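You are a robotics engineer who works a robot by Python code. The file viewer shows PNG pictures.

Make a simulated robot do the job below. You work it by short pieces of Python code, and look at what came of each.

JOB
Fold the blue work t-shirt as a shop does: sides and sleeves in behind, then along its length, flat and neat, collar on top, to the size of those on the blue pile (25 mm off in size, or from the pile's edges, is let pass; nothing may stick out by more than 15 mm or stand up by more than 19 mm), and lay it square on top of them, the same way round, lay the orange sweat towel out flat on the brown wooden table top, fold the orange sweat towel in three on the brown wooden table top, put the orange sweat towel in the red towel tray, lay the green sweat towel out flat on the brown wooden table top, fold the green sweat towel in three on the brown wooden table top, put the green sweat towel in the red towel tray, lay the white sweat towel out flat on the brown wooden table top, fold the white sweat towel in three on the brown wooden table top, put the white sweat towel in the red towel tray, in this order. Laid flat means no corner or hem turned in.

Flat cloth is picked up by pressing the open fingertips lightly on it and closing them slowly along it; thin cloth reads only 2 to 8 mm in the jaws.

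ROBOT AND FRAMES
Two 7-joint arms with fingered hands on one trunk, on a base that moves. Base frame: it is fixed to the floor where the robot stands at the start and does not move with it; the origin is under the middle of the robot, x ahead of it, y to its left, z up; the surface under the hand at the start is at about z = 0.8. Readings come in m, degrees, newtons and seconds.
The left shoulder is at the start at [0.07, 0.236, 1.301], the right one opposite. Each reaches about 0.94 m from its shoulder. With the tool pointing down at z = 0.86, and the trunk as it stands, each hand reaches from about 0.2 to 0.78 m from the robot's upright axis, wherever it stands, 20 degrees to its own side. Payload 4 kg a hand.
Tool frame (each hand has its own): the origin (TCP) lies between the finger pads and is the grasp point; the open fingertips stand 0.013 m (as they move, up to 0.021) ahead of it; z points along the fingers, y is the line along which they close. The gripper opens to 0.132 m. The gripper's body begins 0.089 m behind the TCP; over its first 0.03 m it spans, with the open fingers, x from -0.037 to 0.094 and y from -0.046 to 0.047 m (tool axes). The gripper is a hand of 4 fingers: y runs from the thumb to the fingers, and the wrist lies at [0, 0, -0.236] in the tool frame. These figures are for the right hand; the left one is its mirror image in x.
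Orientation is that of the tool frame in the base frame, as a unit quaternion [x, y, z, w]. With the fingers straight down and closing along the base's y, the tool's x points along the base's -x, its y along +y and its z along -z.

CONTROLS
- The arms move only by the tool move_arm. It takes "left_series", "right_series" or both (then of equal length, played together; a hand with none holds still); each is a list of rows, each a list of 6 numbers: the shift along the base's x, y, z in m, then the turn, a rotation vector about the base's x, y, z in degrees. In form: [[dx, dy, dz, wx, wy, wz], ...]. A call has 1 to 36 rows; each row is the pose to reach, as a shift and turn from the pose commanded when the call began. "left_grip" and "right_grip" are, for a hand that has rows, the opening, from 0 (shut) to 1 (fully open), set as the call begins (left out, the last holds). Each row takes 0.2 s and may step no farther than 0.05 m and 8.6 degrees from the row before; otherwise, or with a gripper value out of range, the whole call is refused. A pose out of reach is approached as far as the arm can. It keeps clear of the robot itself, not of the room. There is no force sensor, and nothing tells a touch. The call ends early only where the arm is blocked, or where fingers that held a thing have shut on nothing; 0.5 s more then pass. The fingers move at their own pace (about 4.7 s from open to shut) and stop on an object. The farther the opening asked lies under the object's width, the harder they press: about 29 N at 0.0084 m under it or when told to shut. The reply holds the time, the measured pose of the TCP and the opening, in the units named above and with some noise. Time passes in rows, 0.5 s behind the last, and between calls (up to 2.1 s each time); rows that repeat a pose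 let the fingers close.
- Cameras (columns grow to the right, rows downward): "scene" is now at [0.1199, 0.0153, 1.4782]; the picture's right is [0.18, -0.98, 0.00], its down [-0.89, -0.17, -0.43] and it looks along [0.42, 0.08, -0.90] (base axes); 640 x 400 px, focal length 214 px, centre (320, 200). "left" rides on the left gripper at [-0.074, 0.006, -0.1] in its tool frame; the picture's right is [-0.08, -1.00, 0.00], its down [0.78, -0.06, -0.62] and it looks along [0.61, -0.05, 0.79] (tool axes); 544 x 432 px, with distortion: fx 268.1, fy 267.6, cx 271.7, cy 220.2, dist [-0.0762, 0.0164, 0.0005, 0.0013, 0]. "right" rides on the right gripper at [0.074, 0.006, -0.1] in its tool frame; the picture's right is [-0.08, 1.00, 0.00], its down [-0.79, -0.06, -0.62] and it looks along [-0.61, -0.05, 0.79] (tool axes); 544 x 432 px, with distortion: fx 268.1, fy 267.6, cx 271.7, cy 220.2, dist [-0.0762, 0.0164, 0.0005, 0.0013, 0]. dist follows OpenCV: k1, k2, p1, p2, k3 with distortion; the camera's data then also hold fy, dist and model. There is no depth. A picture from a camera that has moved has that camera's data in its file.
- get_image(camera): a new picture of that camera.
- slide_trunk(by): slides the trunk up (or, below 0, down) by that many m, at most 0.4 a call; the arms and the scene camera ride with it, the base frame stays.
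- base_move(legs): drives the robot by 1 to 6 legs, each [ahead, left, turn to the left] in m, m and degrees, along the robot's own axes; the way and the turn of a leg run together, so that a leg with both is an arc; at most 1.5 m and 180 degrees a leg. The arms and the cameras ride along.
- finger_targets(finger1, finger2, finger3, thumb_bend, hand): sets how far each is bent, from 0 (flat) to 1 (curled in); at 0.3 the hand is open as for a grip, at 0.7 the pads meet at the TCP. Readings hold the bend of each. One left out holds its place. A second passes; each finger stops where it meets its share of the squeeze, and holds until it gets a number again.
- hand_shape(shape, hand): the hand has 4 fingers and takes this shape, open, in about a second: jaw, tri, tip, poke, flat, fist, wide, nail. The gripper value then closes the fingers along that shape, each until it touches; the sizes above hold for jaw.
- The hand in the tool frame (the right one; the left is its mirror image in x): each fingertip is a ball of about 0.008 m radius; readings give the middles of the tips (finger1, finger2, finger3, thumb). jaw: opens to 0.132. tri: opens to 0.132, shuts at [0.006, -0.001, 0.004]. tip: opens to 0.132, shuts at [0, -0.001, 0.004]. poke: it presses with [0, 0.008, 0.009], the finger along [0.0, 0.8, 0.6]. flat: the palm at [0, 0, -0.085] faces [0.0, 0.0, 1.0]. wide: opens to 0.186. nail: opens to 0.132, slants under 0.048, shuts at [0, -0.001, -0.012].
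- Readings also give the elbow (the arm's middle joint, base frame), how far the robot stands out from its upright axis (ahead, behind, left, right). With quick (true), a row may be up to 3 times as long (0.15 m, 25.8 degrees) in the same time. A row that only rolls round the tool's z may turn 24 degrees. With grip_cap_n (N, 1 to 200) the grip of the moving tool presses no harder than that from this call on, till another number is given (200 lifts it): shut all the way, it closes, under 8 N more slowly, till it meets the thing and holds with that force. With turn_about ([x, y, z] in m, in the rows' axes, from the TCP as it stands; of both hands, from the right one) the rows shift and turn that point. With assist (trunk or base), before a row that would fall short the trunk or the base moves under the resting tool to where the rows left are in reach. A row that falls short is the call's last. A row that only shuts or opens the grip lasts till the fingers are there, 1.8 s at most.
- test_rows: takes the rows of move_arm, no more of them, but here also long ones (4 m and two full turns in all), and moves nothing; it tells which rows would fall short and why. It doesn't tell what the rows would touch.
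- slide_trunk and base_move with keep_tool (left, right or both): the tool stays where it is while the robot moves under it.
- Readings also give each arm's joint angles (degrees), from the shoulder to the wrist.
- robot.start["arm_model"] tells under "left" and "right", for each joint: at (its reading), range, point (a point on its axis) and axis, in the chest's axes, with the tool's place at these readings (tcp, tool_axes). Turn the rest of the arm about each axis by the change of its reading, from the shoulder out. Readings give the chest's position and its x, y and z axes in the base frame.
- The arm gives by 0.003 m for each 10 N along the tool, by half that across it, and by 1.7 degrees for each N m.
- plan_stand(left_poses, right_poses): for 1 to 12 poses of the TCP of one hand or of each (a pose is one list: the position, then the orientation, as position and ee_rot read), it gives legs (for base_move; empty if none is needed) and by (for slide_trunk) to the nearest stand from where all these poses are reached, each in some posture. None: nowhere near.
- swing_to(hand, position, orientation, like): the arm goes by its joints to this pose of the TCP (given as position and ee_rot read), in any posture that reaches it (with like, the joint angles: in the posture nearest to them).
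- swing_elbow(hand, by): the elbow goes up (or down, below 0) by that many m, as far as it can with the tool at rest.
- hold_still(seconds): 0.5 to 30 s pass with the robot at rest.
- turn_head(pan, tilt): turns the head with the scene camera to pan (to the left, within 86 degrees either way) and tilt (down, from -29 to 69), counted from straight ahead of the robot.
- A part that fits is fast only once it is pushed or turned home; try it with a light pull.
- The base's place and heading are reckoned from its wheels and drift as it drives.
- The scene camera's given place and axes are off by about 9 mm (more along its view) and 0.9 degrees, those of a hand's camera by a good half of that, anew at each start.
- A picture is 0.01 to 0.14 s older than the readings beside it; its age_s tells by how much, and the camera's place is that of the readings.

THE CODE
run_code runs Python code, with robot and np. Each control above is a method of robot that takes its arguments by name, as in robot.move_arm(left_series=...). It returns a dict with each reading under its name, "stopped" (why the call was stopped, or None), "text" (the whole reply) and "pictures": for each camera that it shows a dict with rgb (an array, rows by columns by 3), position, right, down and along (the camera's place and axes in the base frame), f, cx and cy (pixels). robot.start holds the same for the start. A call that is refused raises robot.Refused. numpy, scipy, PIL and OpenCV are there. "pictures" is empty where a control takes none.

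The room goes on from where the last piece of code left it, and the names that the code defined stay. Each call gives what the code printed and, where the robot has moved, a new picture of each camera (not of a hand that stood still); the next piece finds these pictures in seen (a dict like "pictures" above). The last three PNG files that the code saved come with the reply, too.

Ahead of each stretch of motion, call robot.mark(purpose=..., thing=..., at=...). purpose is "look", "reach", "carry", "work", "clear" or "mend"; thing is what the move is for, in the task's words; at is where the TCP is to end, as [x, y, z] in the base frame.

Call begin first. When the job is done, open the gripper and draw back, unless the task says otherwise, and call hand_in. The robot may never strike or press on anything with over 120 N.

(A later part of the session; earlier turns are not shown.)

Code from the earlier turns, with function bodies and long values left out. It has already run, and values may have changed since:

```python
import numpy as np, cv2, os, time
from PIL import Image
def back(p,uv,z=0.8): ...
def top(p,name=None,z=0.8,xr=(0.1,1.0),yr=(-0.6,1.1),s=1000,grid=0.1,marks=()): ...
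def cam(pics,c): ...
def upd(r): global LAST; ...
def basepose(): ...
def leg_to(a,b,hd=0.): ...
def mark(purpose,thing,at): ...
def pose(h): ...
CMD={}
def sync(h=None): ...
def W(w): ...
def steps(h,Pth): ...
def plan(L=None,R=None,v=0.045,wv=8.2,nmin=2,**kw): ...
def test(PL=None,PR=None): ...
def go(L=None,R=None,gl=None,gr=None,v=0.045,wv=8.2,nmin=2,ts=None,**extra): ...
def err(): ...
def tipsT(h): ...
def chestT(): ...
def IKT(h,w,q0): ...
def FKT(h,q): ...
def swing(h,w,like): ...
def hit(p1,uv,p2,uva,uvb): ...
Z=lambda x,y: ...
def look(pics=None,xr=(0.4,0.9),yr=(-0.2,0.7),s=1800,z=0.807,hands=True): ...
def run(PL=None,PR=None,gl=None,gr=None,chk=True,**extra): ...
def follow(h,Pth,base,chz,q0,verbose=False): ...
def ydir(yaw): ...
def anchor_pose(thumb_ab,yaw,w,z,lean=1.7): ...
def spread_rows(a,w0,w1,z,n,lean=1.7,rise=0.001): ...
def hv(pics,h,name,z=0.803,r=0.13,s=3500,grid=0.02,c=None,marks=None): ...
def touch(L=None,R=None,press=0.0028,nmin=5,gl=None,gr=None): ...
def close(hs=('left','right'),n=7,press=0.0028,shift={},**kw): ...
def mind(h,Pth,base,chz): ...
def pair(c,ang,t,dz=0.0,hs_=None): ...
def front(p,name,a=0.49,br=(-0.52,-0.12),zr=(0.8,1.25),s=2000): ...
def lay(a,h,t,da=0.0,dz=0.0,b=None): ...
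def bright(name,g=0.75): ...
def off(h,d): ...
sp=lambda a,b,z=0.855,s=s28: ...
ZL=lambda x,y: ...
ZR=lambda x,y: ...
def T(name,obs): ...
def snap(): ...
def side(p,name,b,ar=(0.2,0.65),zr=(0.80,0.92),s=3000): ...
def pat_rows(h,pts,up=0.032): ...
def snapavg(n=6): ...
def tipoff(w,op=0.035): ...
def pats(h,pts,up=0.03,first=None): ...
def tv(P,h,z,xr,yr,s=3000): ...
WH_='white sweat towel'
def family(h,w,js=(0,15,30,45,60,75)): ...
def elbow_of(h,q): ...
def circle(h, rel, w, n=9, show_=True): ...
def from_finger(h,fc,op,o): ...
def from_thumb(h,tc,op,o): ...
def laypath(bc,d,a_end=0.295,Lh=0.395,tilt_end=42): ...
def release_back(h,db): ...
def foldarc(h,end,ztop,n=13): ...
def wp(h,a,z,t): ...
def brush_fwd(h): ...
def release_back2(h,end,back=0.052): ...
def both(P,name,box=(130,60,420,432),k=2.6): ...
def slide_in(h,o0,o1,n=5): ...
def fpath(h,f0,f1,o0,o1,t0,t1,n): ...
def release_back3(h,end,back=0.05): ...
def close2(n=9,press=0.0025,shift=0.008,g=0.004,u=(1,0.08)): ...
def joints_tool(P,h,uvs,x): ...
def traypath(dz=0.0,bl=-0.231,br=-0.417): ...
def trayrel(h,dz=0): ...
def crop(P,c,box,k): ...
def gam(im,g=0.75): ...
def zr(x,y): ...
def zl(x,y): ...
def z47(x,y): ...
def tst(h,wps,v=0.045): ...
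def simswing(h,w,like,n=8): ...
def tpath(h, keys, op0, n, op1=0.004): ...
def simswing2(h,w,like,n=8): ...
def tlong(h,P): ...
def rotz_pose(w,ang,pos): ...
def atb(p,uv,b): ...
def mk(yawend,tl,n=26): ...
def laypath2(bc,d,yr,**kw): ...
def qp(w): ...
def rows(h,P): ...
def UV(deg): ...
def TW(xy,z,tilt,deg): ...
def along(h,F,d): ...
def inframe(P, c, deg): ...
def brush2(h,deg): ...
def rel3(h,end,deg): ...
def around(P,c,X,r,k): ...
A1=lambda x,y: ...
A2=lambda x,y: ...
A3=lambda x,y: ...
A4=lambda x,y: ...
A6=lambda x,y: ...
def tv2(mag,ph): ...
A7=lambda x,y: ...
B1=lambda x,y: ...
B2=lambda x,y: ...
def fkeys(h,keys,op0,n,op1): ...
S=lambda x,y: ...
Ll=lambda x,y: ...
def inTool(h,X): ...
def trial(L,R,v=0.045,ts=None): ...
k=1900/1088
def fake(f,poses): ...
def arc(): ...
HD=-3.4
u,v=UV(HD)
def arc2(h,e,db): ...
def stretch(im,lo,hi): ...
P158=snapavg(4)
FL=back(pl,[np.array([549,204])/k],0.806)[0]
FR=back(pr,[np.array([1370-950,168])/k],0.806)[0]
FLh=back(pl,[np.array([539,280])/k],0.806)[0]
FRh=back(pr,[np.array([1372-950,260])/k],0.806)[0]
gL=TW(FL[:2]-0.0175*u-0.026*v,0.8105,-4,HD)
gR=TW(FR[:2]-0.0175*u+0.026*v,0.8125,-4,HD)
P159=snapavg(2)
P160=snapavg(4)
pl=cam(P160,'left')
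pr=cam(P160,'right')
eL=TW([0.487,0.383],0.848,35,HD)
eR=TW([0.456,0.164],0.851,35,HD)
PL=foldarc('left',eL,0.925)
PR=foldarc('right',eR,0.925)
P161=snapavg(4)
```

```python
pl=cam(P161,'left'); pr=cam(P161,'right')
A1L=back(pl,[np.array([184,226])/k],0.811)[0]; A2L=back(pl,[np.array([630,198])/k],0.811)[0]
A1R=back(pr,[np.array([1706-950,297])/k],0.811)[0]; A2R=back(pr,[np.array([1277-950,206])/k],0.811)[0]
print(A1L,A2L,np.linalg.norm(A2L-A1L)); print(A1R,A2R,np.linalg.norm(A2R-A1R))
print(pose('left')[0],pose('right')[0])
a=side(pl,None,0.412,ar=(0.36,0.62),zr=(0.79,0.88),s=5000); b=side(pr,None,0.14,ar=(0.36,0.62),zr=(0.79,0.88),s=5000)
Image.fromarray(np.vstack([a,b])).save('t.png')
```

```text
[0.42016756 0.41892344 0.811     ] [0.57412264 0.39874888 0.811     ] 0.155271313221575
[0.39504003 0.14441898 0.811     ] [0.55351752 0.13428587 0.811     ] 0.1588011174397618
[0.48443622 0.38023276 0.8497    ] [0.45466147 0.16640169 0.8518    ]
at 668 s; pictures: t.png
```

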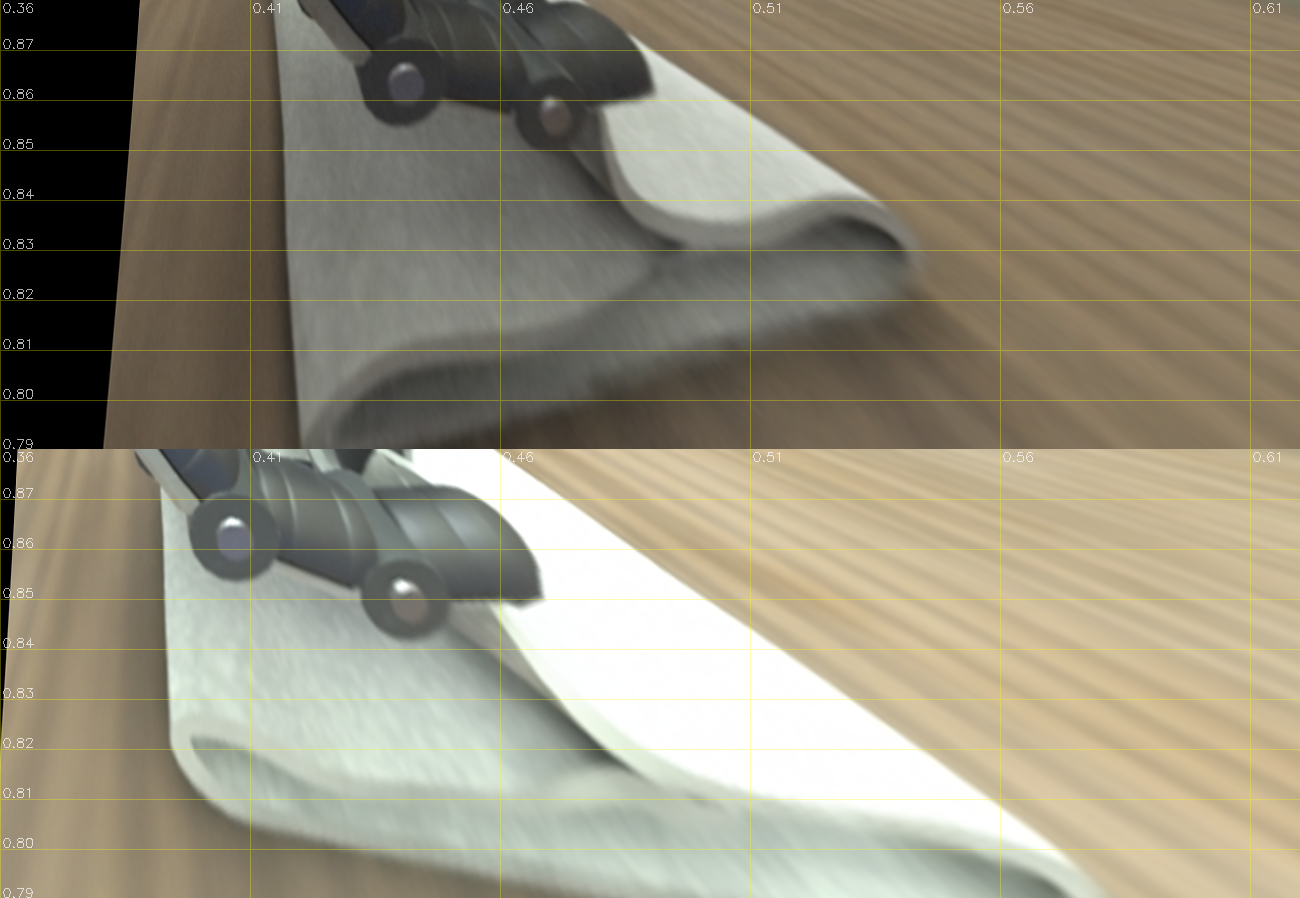

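```python
eL=TW([0.465,0.3835],0.843,40,HD); eR=TW([0.4365,0.166],0.846,40,HD)
mark('work',WH_,list(eL[:3]))
go([eL],[eR],nmin=3,v=0.012); err()
P162=snapavg(4)
pl=cam(P162,'left'); pr=cam(P162,'right')
top(cam(P162,'scene'),'s.png',z=0.812,xr=(0.38,0.70),yr=(0.05,0.52),s=2000,grid=0.05)
Image.fromarray(np.hstack([P162['left']['rgb'],P162['right']['rgb']])).resize((1900,754),Image.BICUBIC).save('l.png')
```

```text
left meas-cmd mm [-1.3 -1.5  1.8] deg [-0.   0.  -0.4] w 0.0 bend [0.79, 0.69, 0.74, 0.71]
right meas-cmd mm [-0.7  0.8  1.1] deg [ 0.1 -0.1  0.1] w 0.0 bend [0.78, 0.67, 0.75, 0.72]
at 669 s; pictures: scene, right, left, s.png, l.png
```

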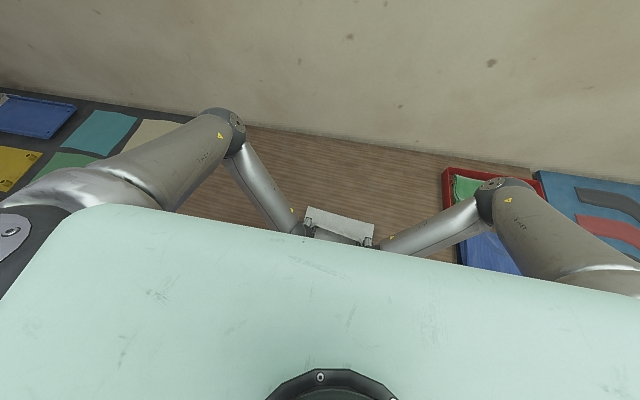

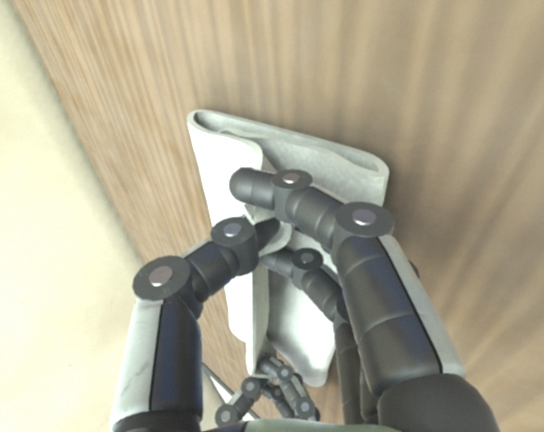

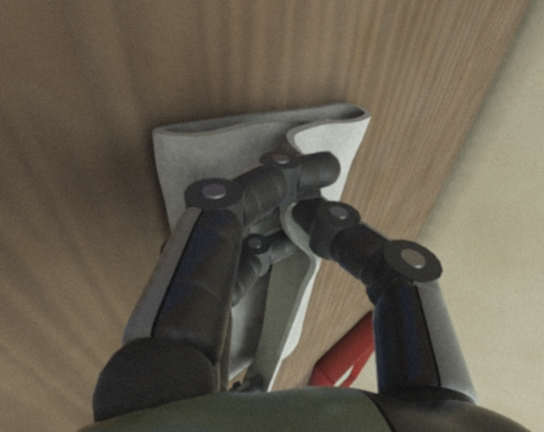

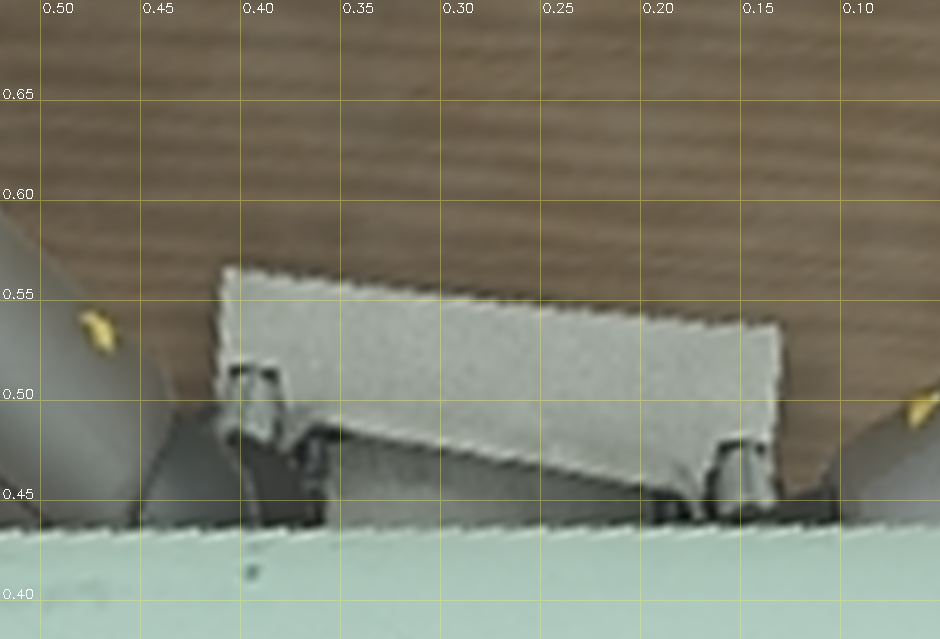

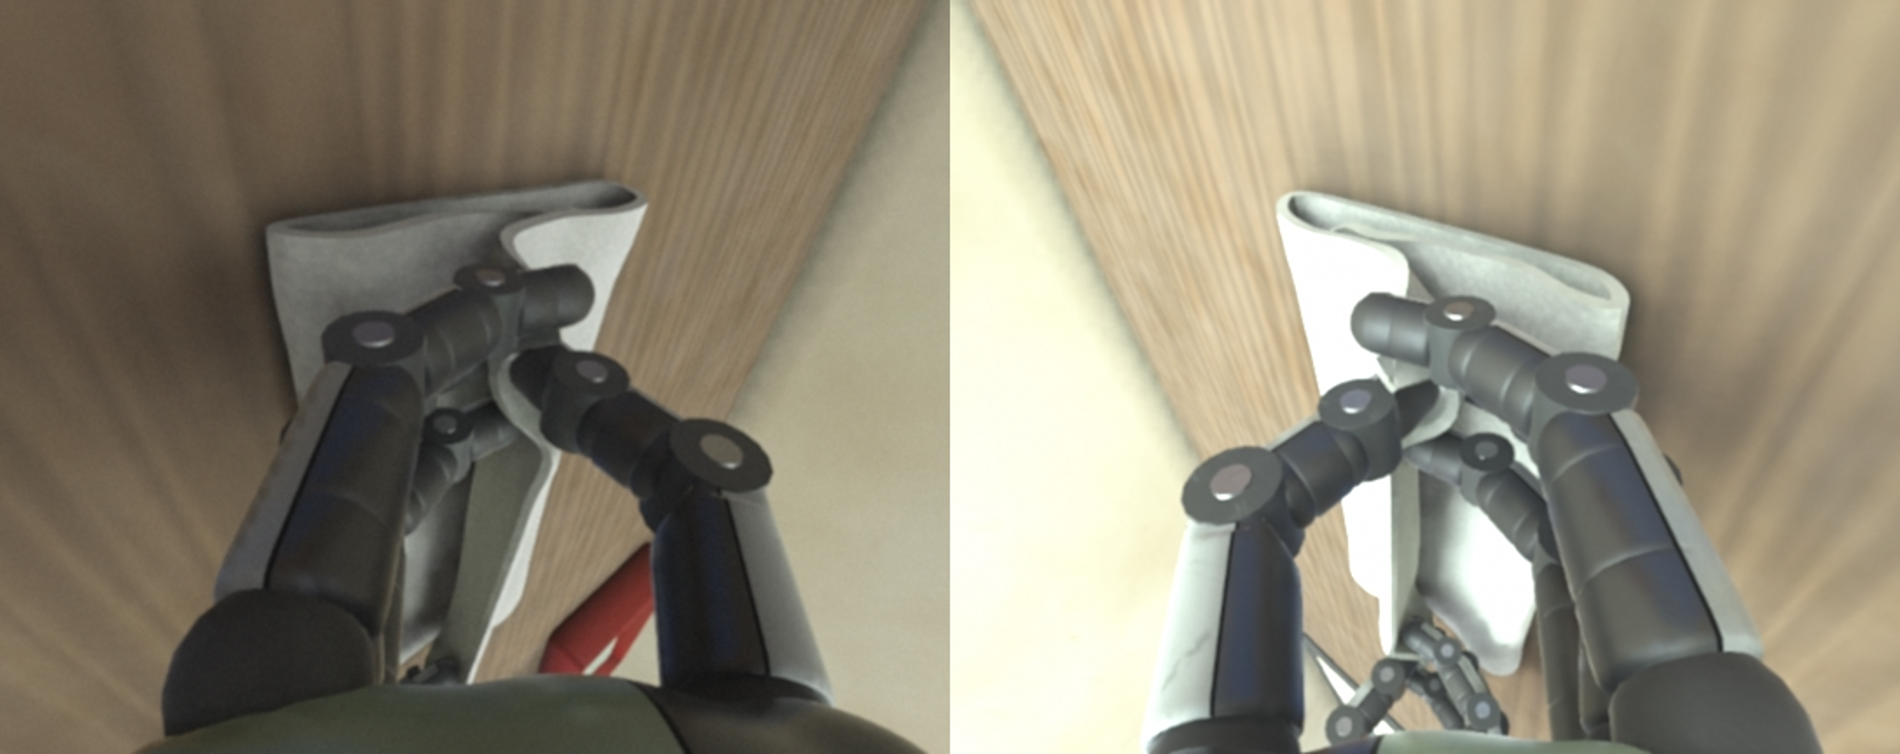

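```python
eL=TW([0.430,0.373],0.89,11,-5.2); eR=TW([0.413,0.187],0.893,11,-5.2)
PL=rel3('left',eL,HD); PR=rel3('right',eR,HD); print(steps('left',PL),steps('right',PR))
mark('clear',WH_,list(eL[:3]))
run(PL,PR,gl=0.044,gr=0.044); err()
P163=snapavg(6)
pl=cam(P163,'left'); pr=cam(P163,'right')
Image.fromarray(np.hstack([P163['left']['rgb'],P163['right']['rgb']])).resize((1900,754),Image.BICUBIC).save('l.png')
top(pl,'t.png',z=0.815,xr=(0.34,0.62),yr=(0.25,0.47),s=3200,grid=0.02); top(pr,'r.png',z=0.815,xr=(0.34,0.62),yr=(0.09,0.31),s=3200,grid=0.02)
Image.fromarray(np.hstack([np.array(Image.open('t.png')),np.array(Image.open('r.png'))])).save('r.png')
top(cam(P163,'scene'),'s.png',z=0.815,xr=(0.38,0.70),yr=(0.05,0.52),s=2000,grid=0.05)
```

```text
(np.float64(0.015033296378372885), np.float64(4.000000000000004)) (np.float64(0.018317849510371312), np.float64(4.000000000000004))
left meas-cmd mm [-0.8  0.1  1.1] deg [ 0.   0.  -0.2] w 0.0437 bend [0.57, 0.57, 0.57, 0.57]
right meas-cmd mm [-1.   0.2  1.3] deg [-0.2  0.1  0.1] w 0.043 bend [0.57, 0.57, 0.57, 0.57]
at 671 s; pictures: scene, right, left, t.png, r.png, s.png
```

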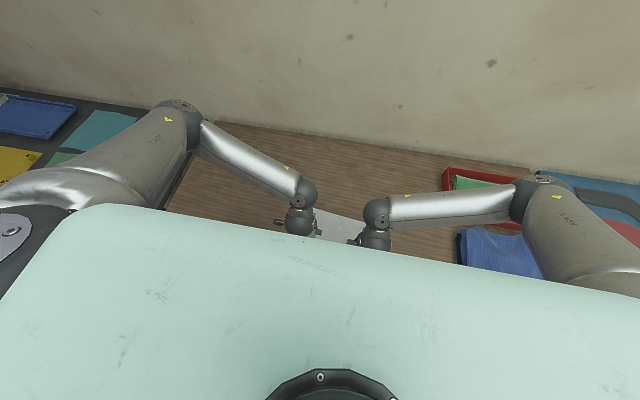

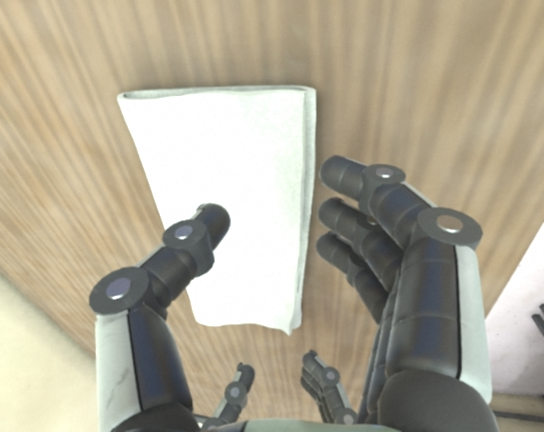

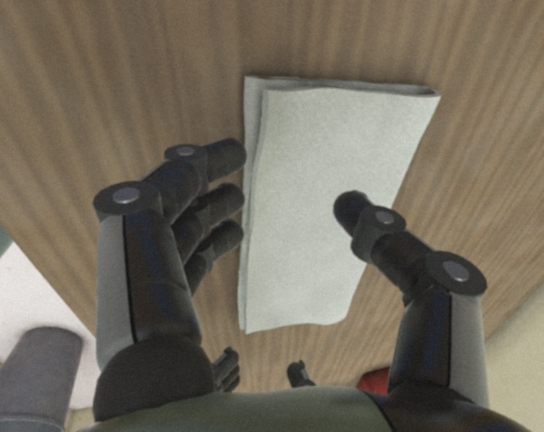

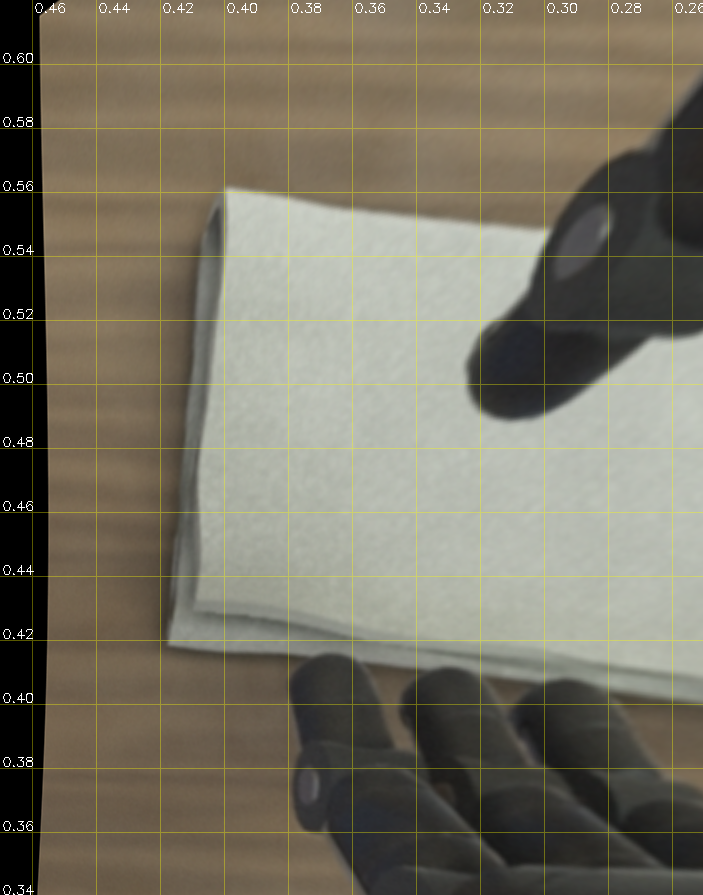

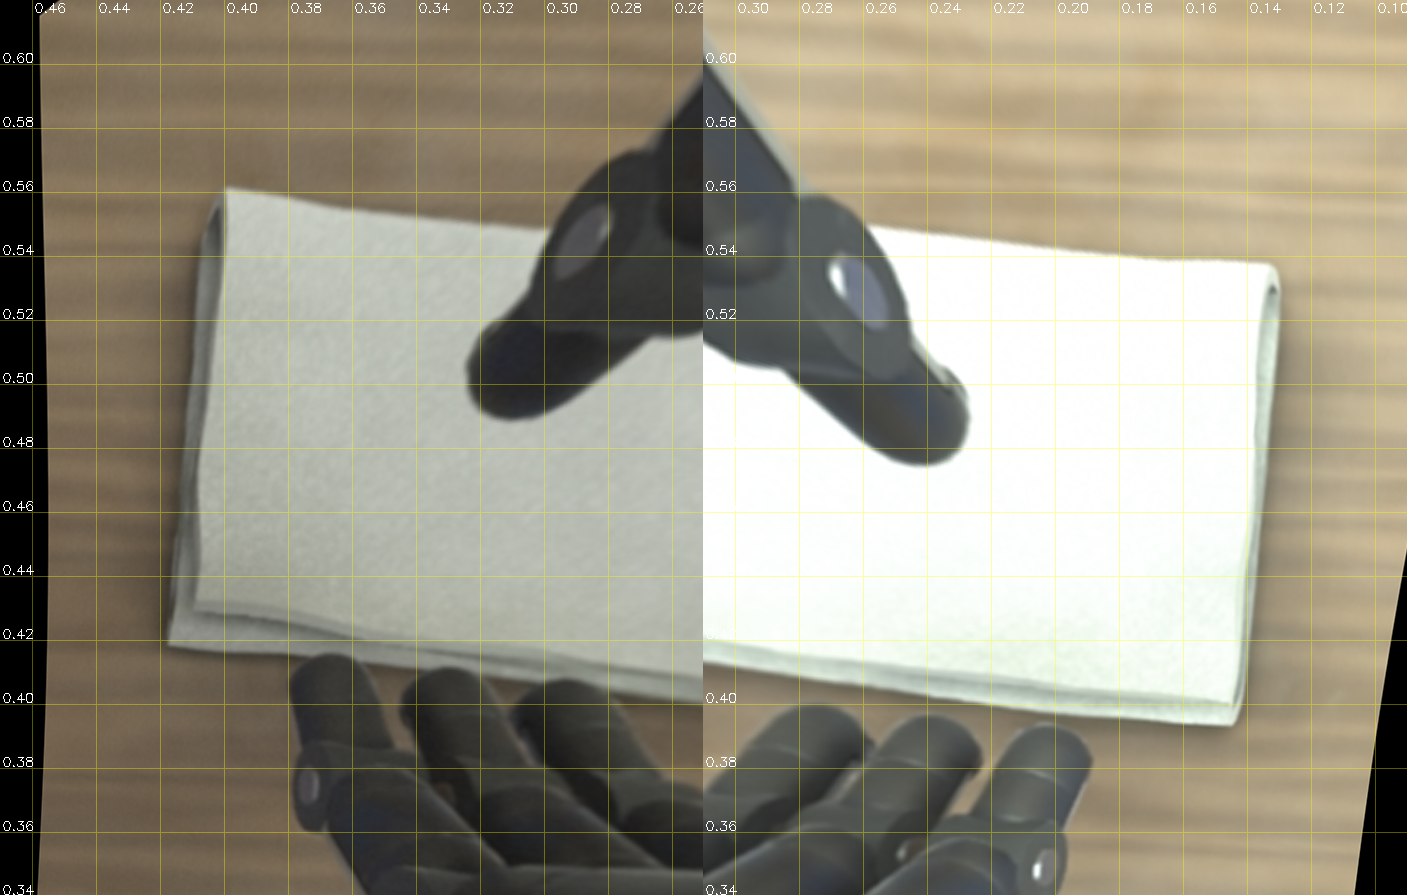

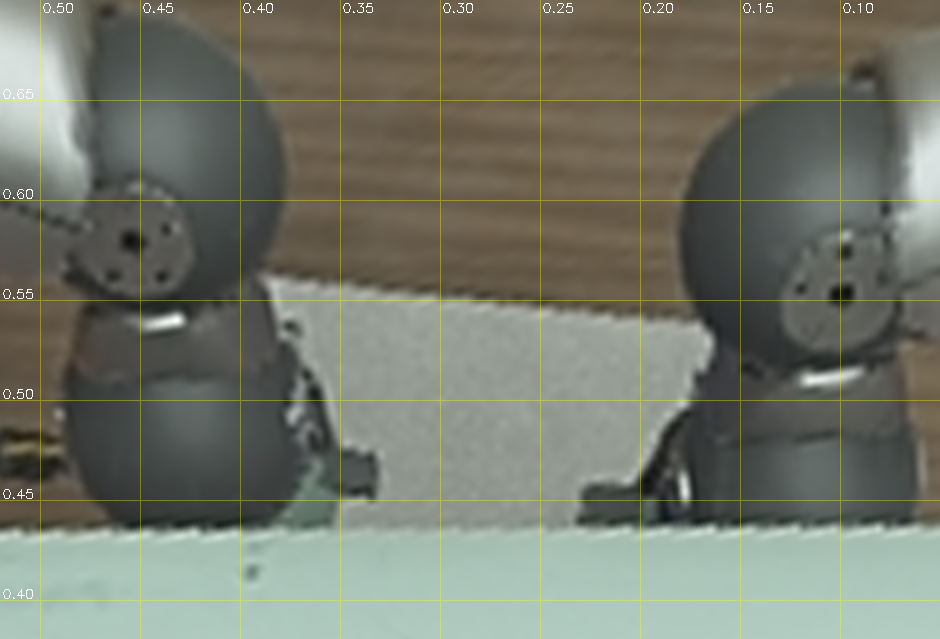

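```python
H2=-5.2; o=[90+H2]+tv2(11,H2)
gL=from_finger('left',[0.4035,0.373,0.8035],0.044,o); gR=from_finger('right',[0.384,0.189,0.8068],0.044,o); print(gL,gR)
mark('reach',WH_,list(gL[:3]))
go([gL+W([-0.001,0,0.025]),gL],[gR+W([-0.001,0,0.025]),gR],v=0.028); err()
print(np.round(tipsT('left'),4)); print(np.round(tipsT('right'),4))
P164=snapavg(2); both(P164,'r.png',box=(150,100,400,330),k=3.6)
```

```text
[ 0.4318775   0.37041745  0.81413241 84.8        10.95472838 -0.99695838] [ 0.4123775   0.18641745  0.81743241 84.8        10.95472838 -0.99695838]
left meas-cmd mm [-2.6  1.2  3.2] deg [ 0.2 -0.2 -0.2] w 0.0437 bend [0.57, 0.57, 0.58, 0.57]
right meas-cmd mm [-1.9  0.3  2.2] deg [-0.2  0.   0.1] w 0.043 bend [0.57, 0.57, 0.57, 0.57]
[[0.4046 0.3974 0.8073]
 [0.4018 0.3736 0.8073]
 [0.3991 0.3516 0.8075]
 [0.4617 0.3688 0.8195]]
[[0.3804 0.1663 0.809 ]
 [0.3831 0.189  0.8098]
 [0.3845 0.2113 0.8092]
 [0.4425 0.1832 0.8221]]
at 673 s; pictures: scene, right, left, r.png
```

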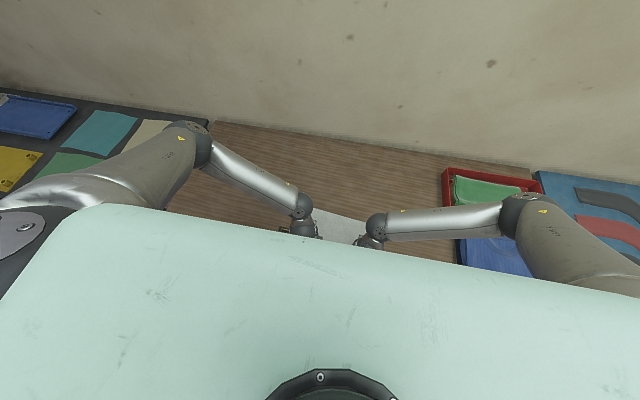

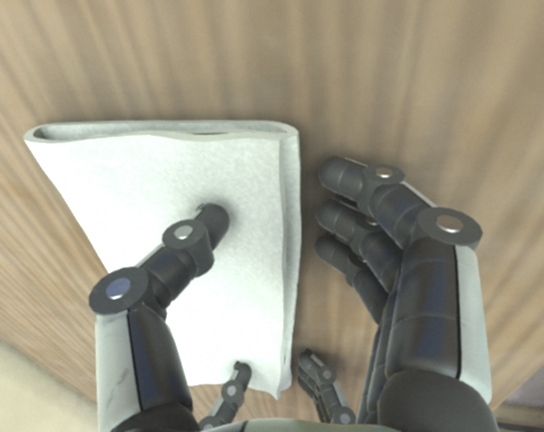

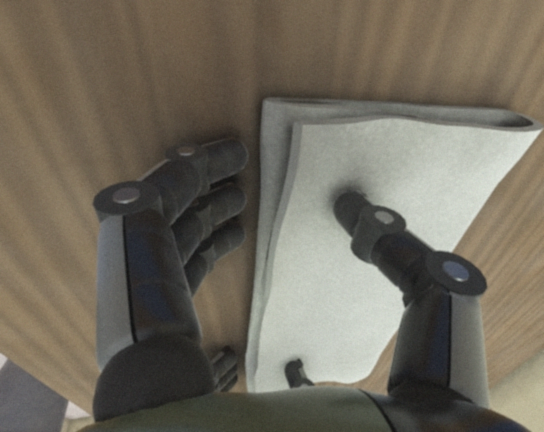

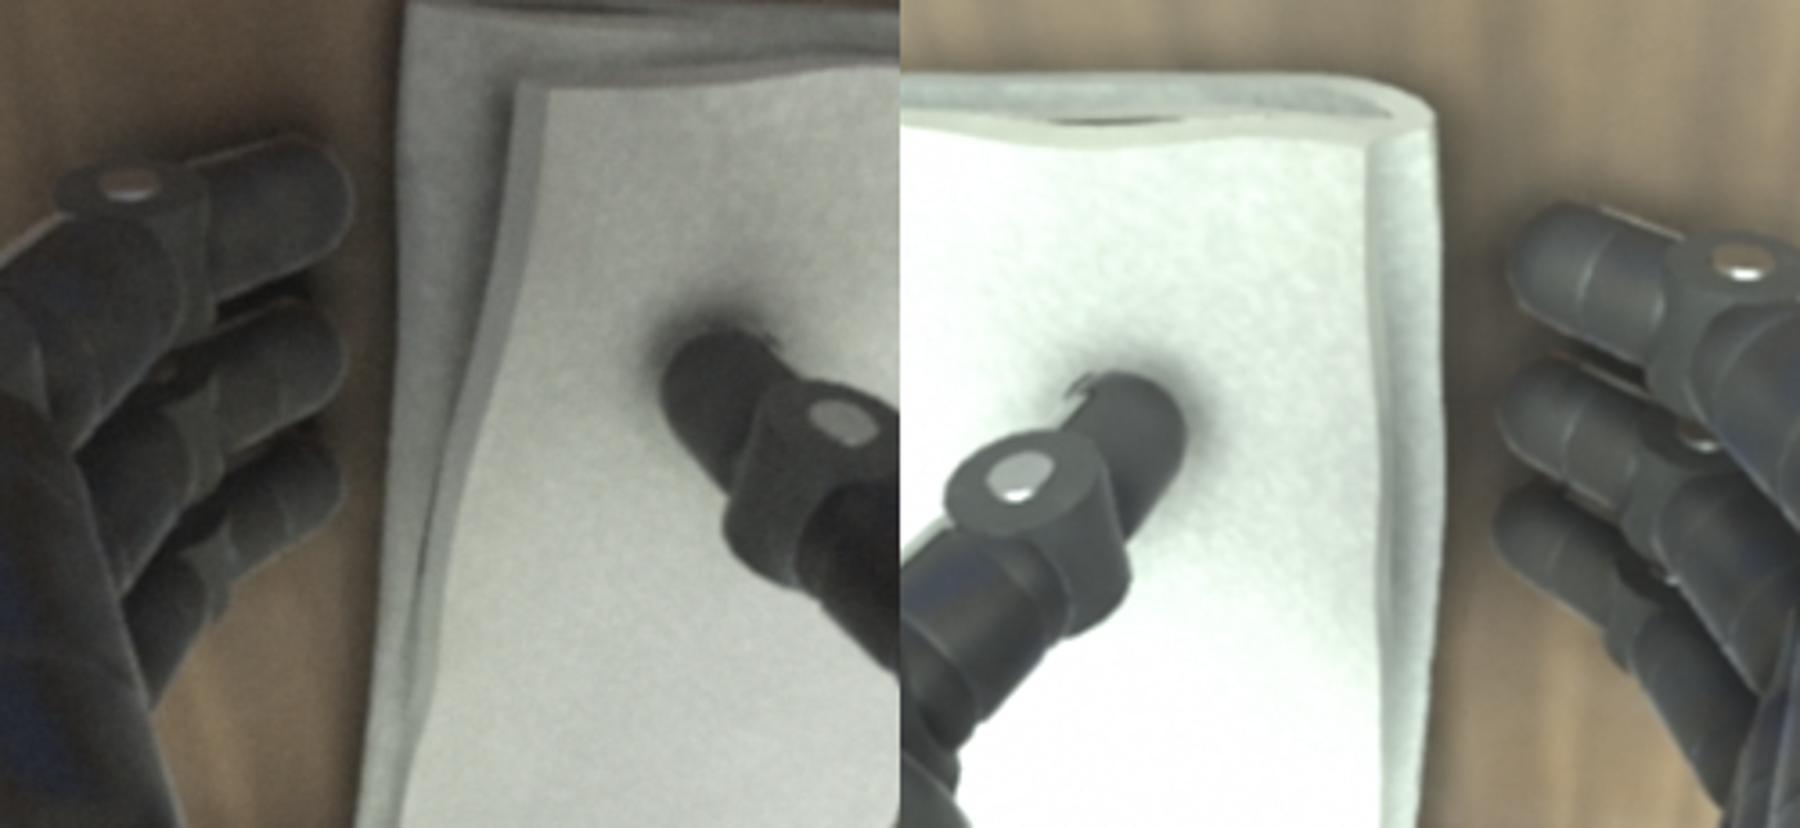

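```python
close2(shift=0.009,u=(1,-0.09))
P165=snapavg(4); both(P165,'r.png',box=(150,100,400,330),k=3.6); bright('r.png',0.8)
Image.fromarray(np.hstack([P165['left']['rgb'],P165['right']['rgb']])).resize((1900,754),Image.BICUBIC).save('l.png')
```

```text
left meas-cmd mm [-1.1 -0.4  2.6] deg [-0.1 -0.5 -0.1] w 0.0109 bend [0.73, 0.69, 0.72, 0.67]
right meas-cmd mm [0.  0.9 2.4] deg [ 0.  -0.4  0. ] w 0.0109 bend [0.72, 0.68, 0.71, 0.67]
at 675 s; pictures: scene, right, left, r.png, l.png
```

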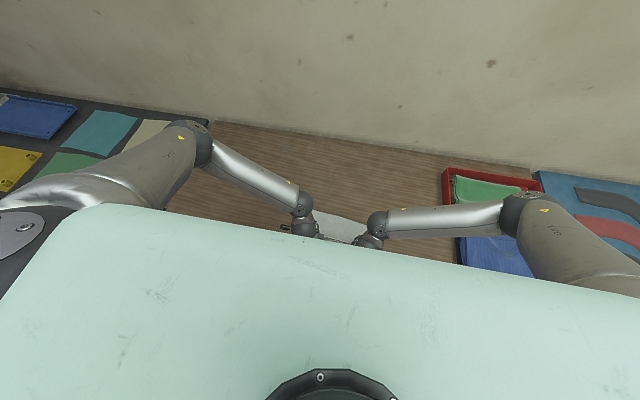

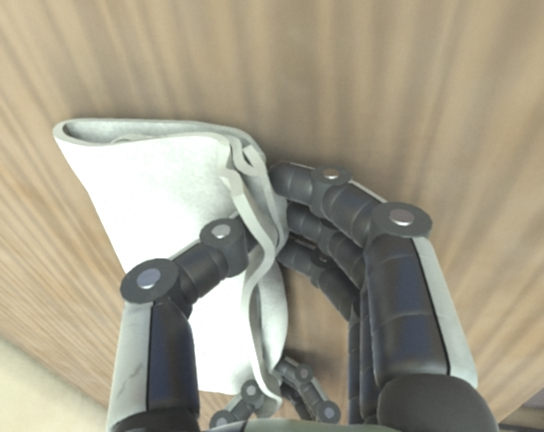

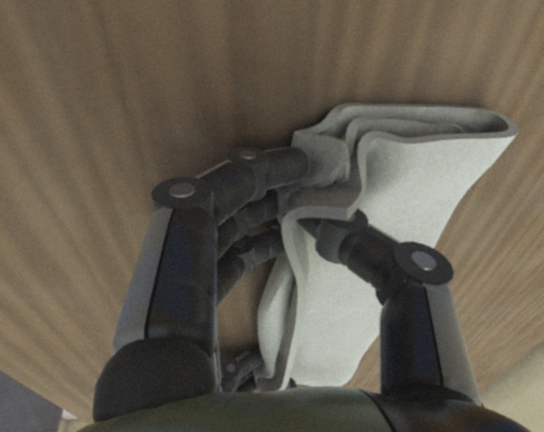

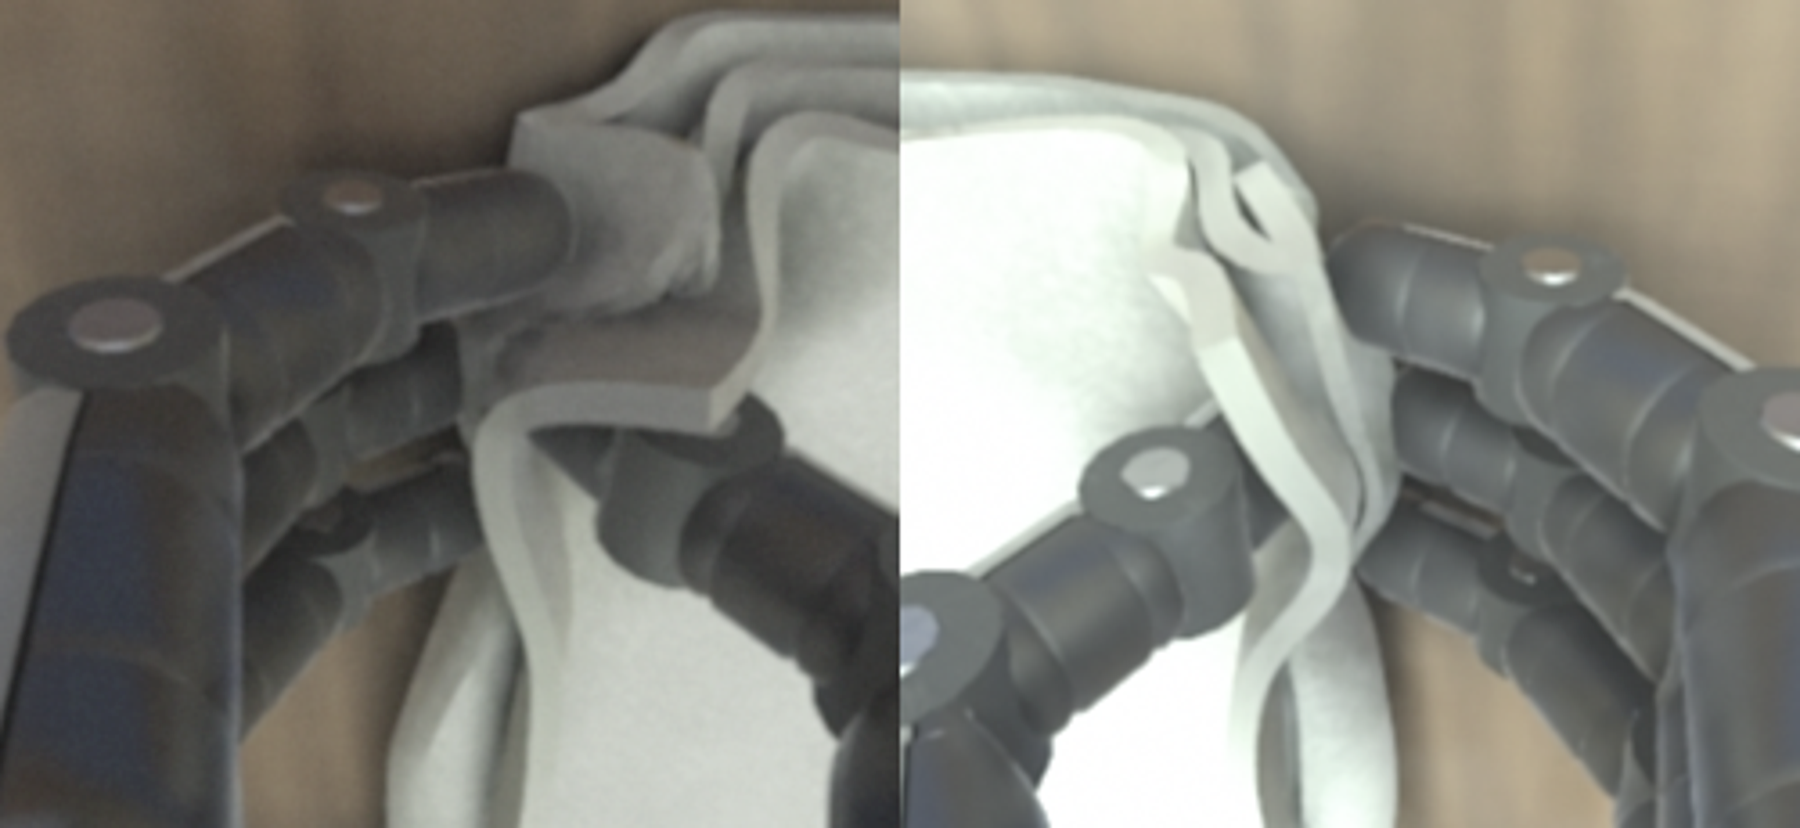

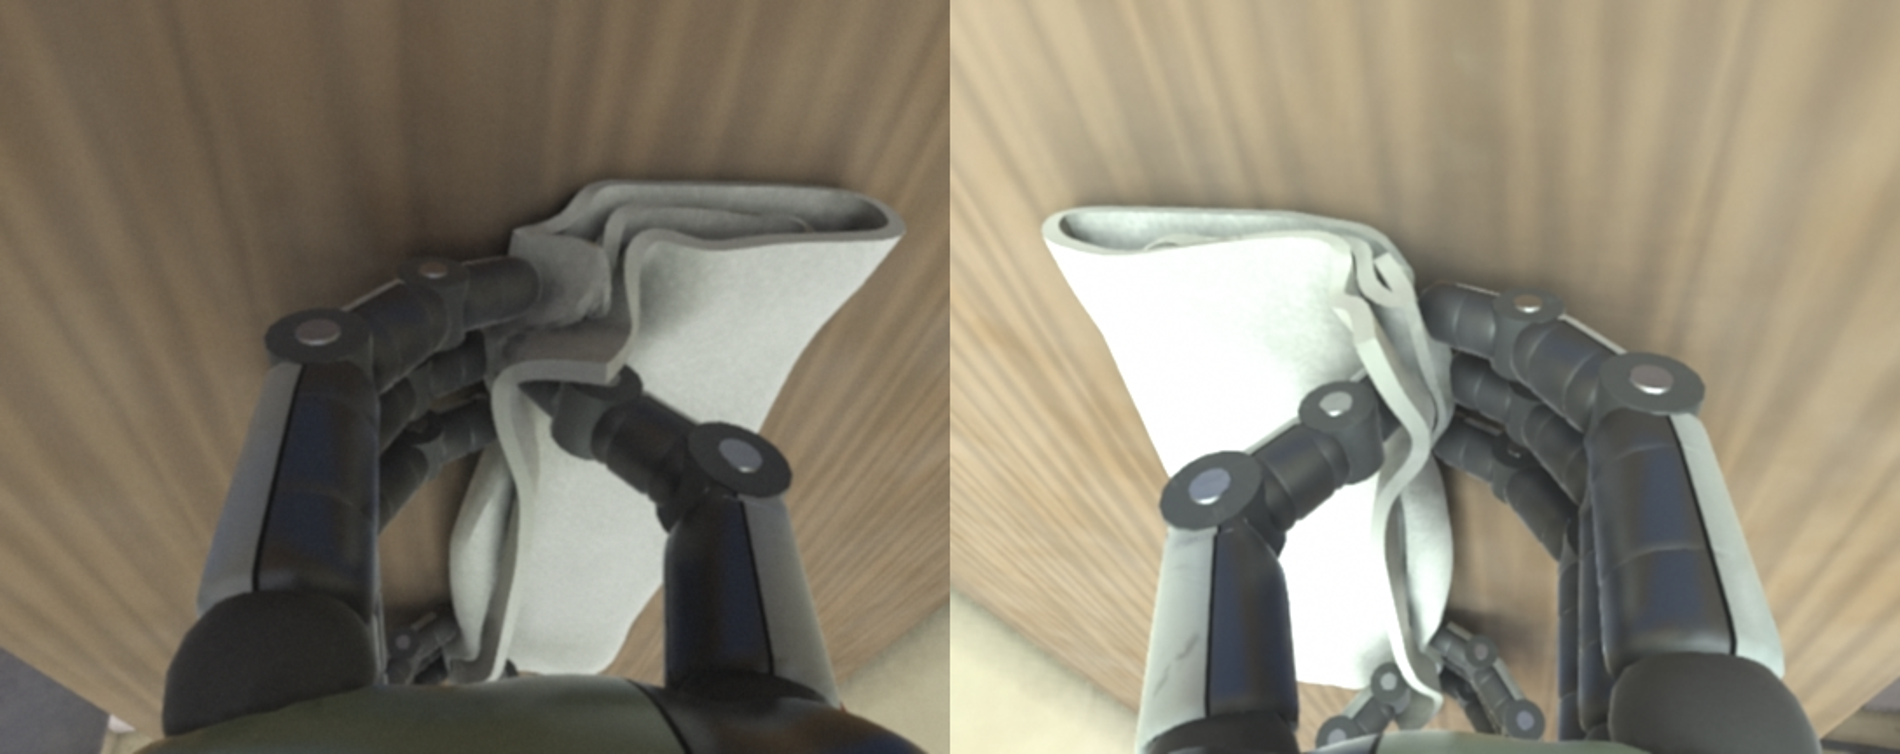

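```python
cl=CMD['left'].copy(); cr=CMD['right'].copy()
L=[[cl[0]+0.035,0.369,0.875,86,20,-1],[0.525,0.372,0.965,88.5,32,0],[0.58,0.376,1.045,90,40,0]]
R=[[cr[0]+0.038,0.186,0.878,86,20,-1],[0.518,0.188,0.968,88.5,32,0],[0.58,0.192,1.048,90,40,0]]
PL,PR=plan(L,R,v=0.035); print(len(PL),np.round(np.linalg.norm(PL[:,:3]-PR[:,:3],axis=1),3))
mark('carry',WH_,L[-1][:3])
run(PL,PR); err()
P166=snapavg(3)
Image.fromarray(np.hstack([P166['left']['rgb'],P166['right']['rgb']])).resize((1900,754),Image.BICUBIC).save('l.png')
Image.fromarray(around(P166,'scene',np.array([0.58,0.28,0.98]),0.17,900)).save('s.png')
```

```text
10 [0.185 0.184 0.184 0.184 0.184 0.184 0.184 0.184 0.184 0.184]
left meas-cmd mm [-0.9  0.3  2.2] deg [-0.2 -0.1  0. ] w 0.0038 bend [0.71, 0.68, 0.7, 0.68]
right meas-cmd mm [-0.7  0.2  2. ] deg [ 0.  0. -0.] w 0.0066 bend [0.71, 0.67, 0.7, 0.68]
scene [0.22 0.3  1.63] (281, 127, 403, 249) 7.38
at 680 s; pictures: scene, right, left, l.png, s.png
```

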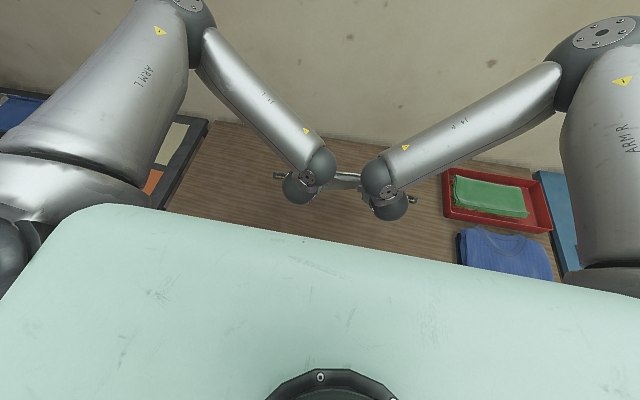

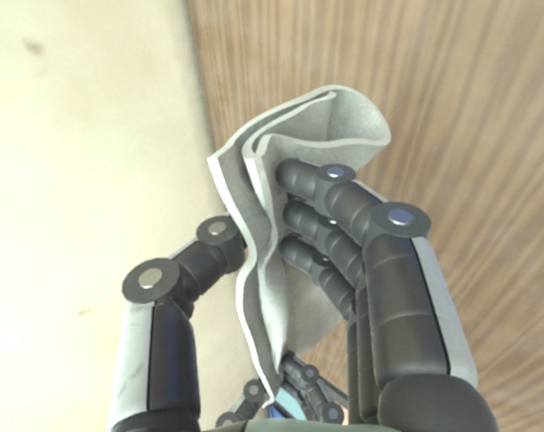

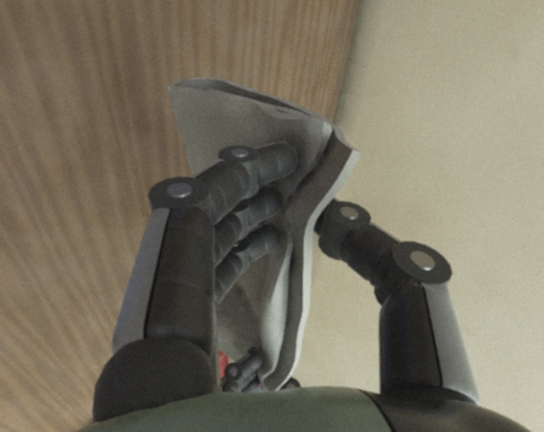

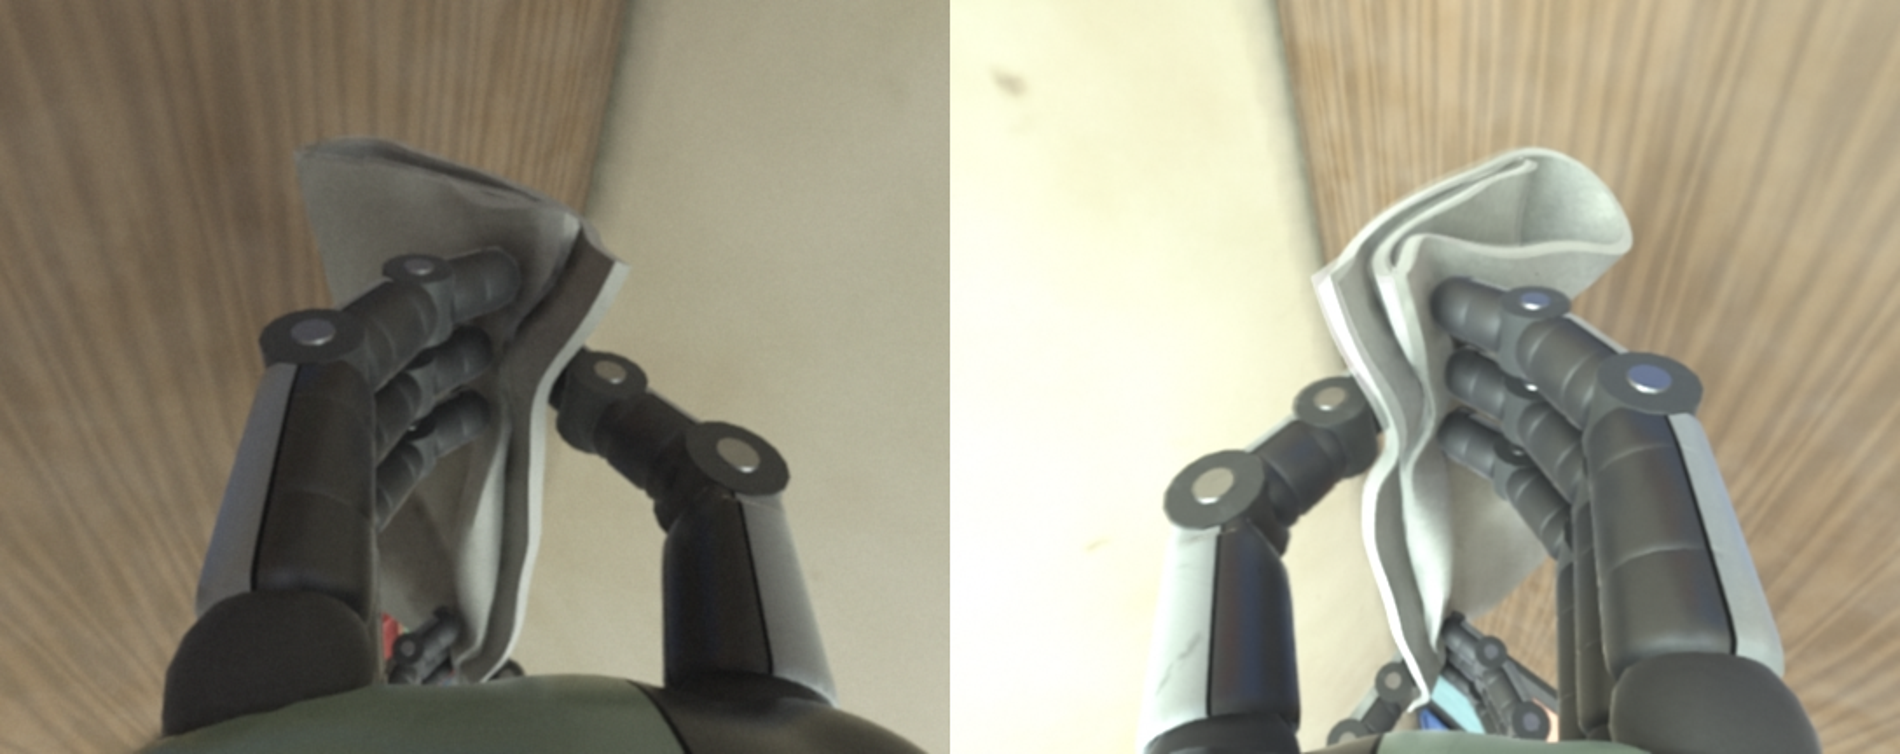

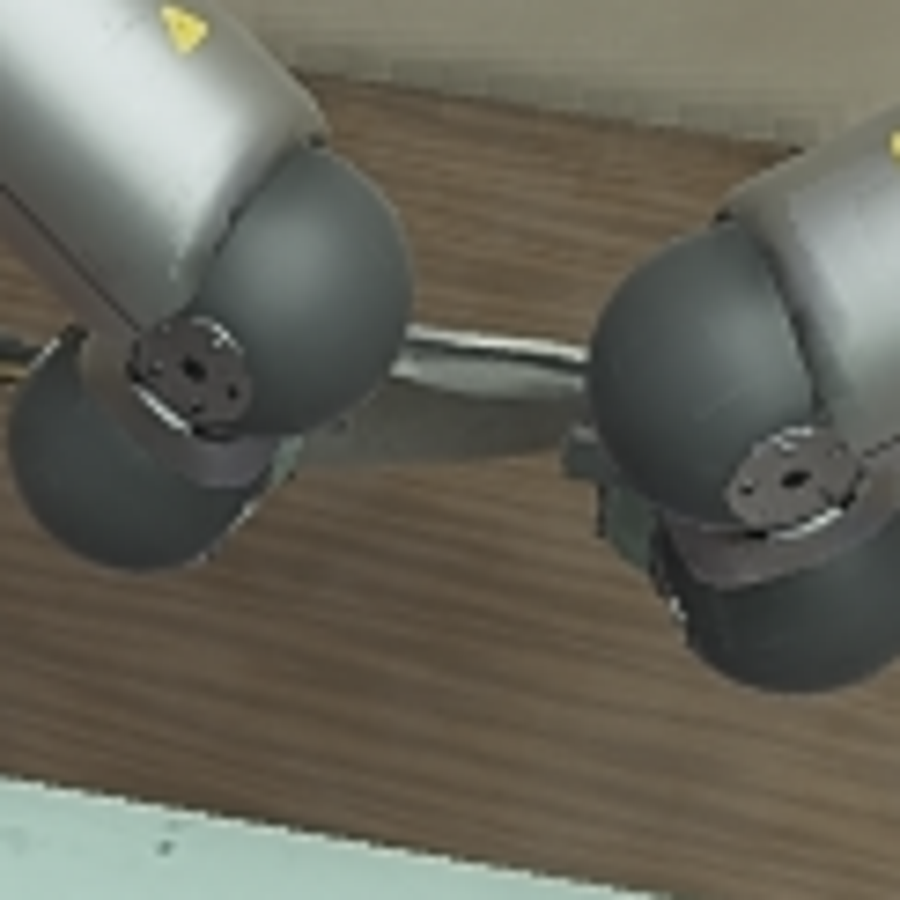

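```python
mark('carry',WH_,[0.565,-0.13,1.045])
r=upd(robot.base_move(legs=[leg_to(0.09,-0.22,0)])); sync(); print(r.get('stopped'),basepose(),CMD); err()
P167=snapavg(4)
Image.fromarray(np.hstack([P167['left']['rgb'],P167['right']['rgb']])).resize((1900,754),Image.BICUBIC).save('l.png')
top(cam(P167,'scene'),'s.png',z=0.84,xr=(0.55,0.92),yr=(-0.58,-0.08),s=2400,grid=0.02)
top(cam(P167,'right'),'r.png',z=0.84,xr=(0.55,0.92),yr=(-0.58,-0.08),s=2400,grid=0.02)
```

```text
None [ 0.09157284 -0.21872639  0.95715068] {'left': array([ 0.56306909, -0.11749709,  1.0459    , 90.8084645 , 40.01853871,  0.35340577]), 'right': array([ 0.56524507, -0.302304  ,  1.0489    , 90.63726288, 39.95790268,  0.38471825])}
left meas-cmd mm [0. 0. 0.] deg [ 0. -0. -0.] w 0.0042 bend [0.71, 0.68, 0.7, 0.68]
right meas-cmd mm [0. 0. 0.] deg [ 0. -0. -0.] w 0.0042 bend [0.69, 0.67, 0.69, 0.68]
at 684 s; pictures: scene, right, left, l.png, s.png, r.png
```

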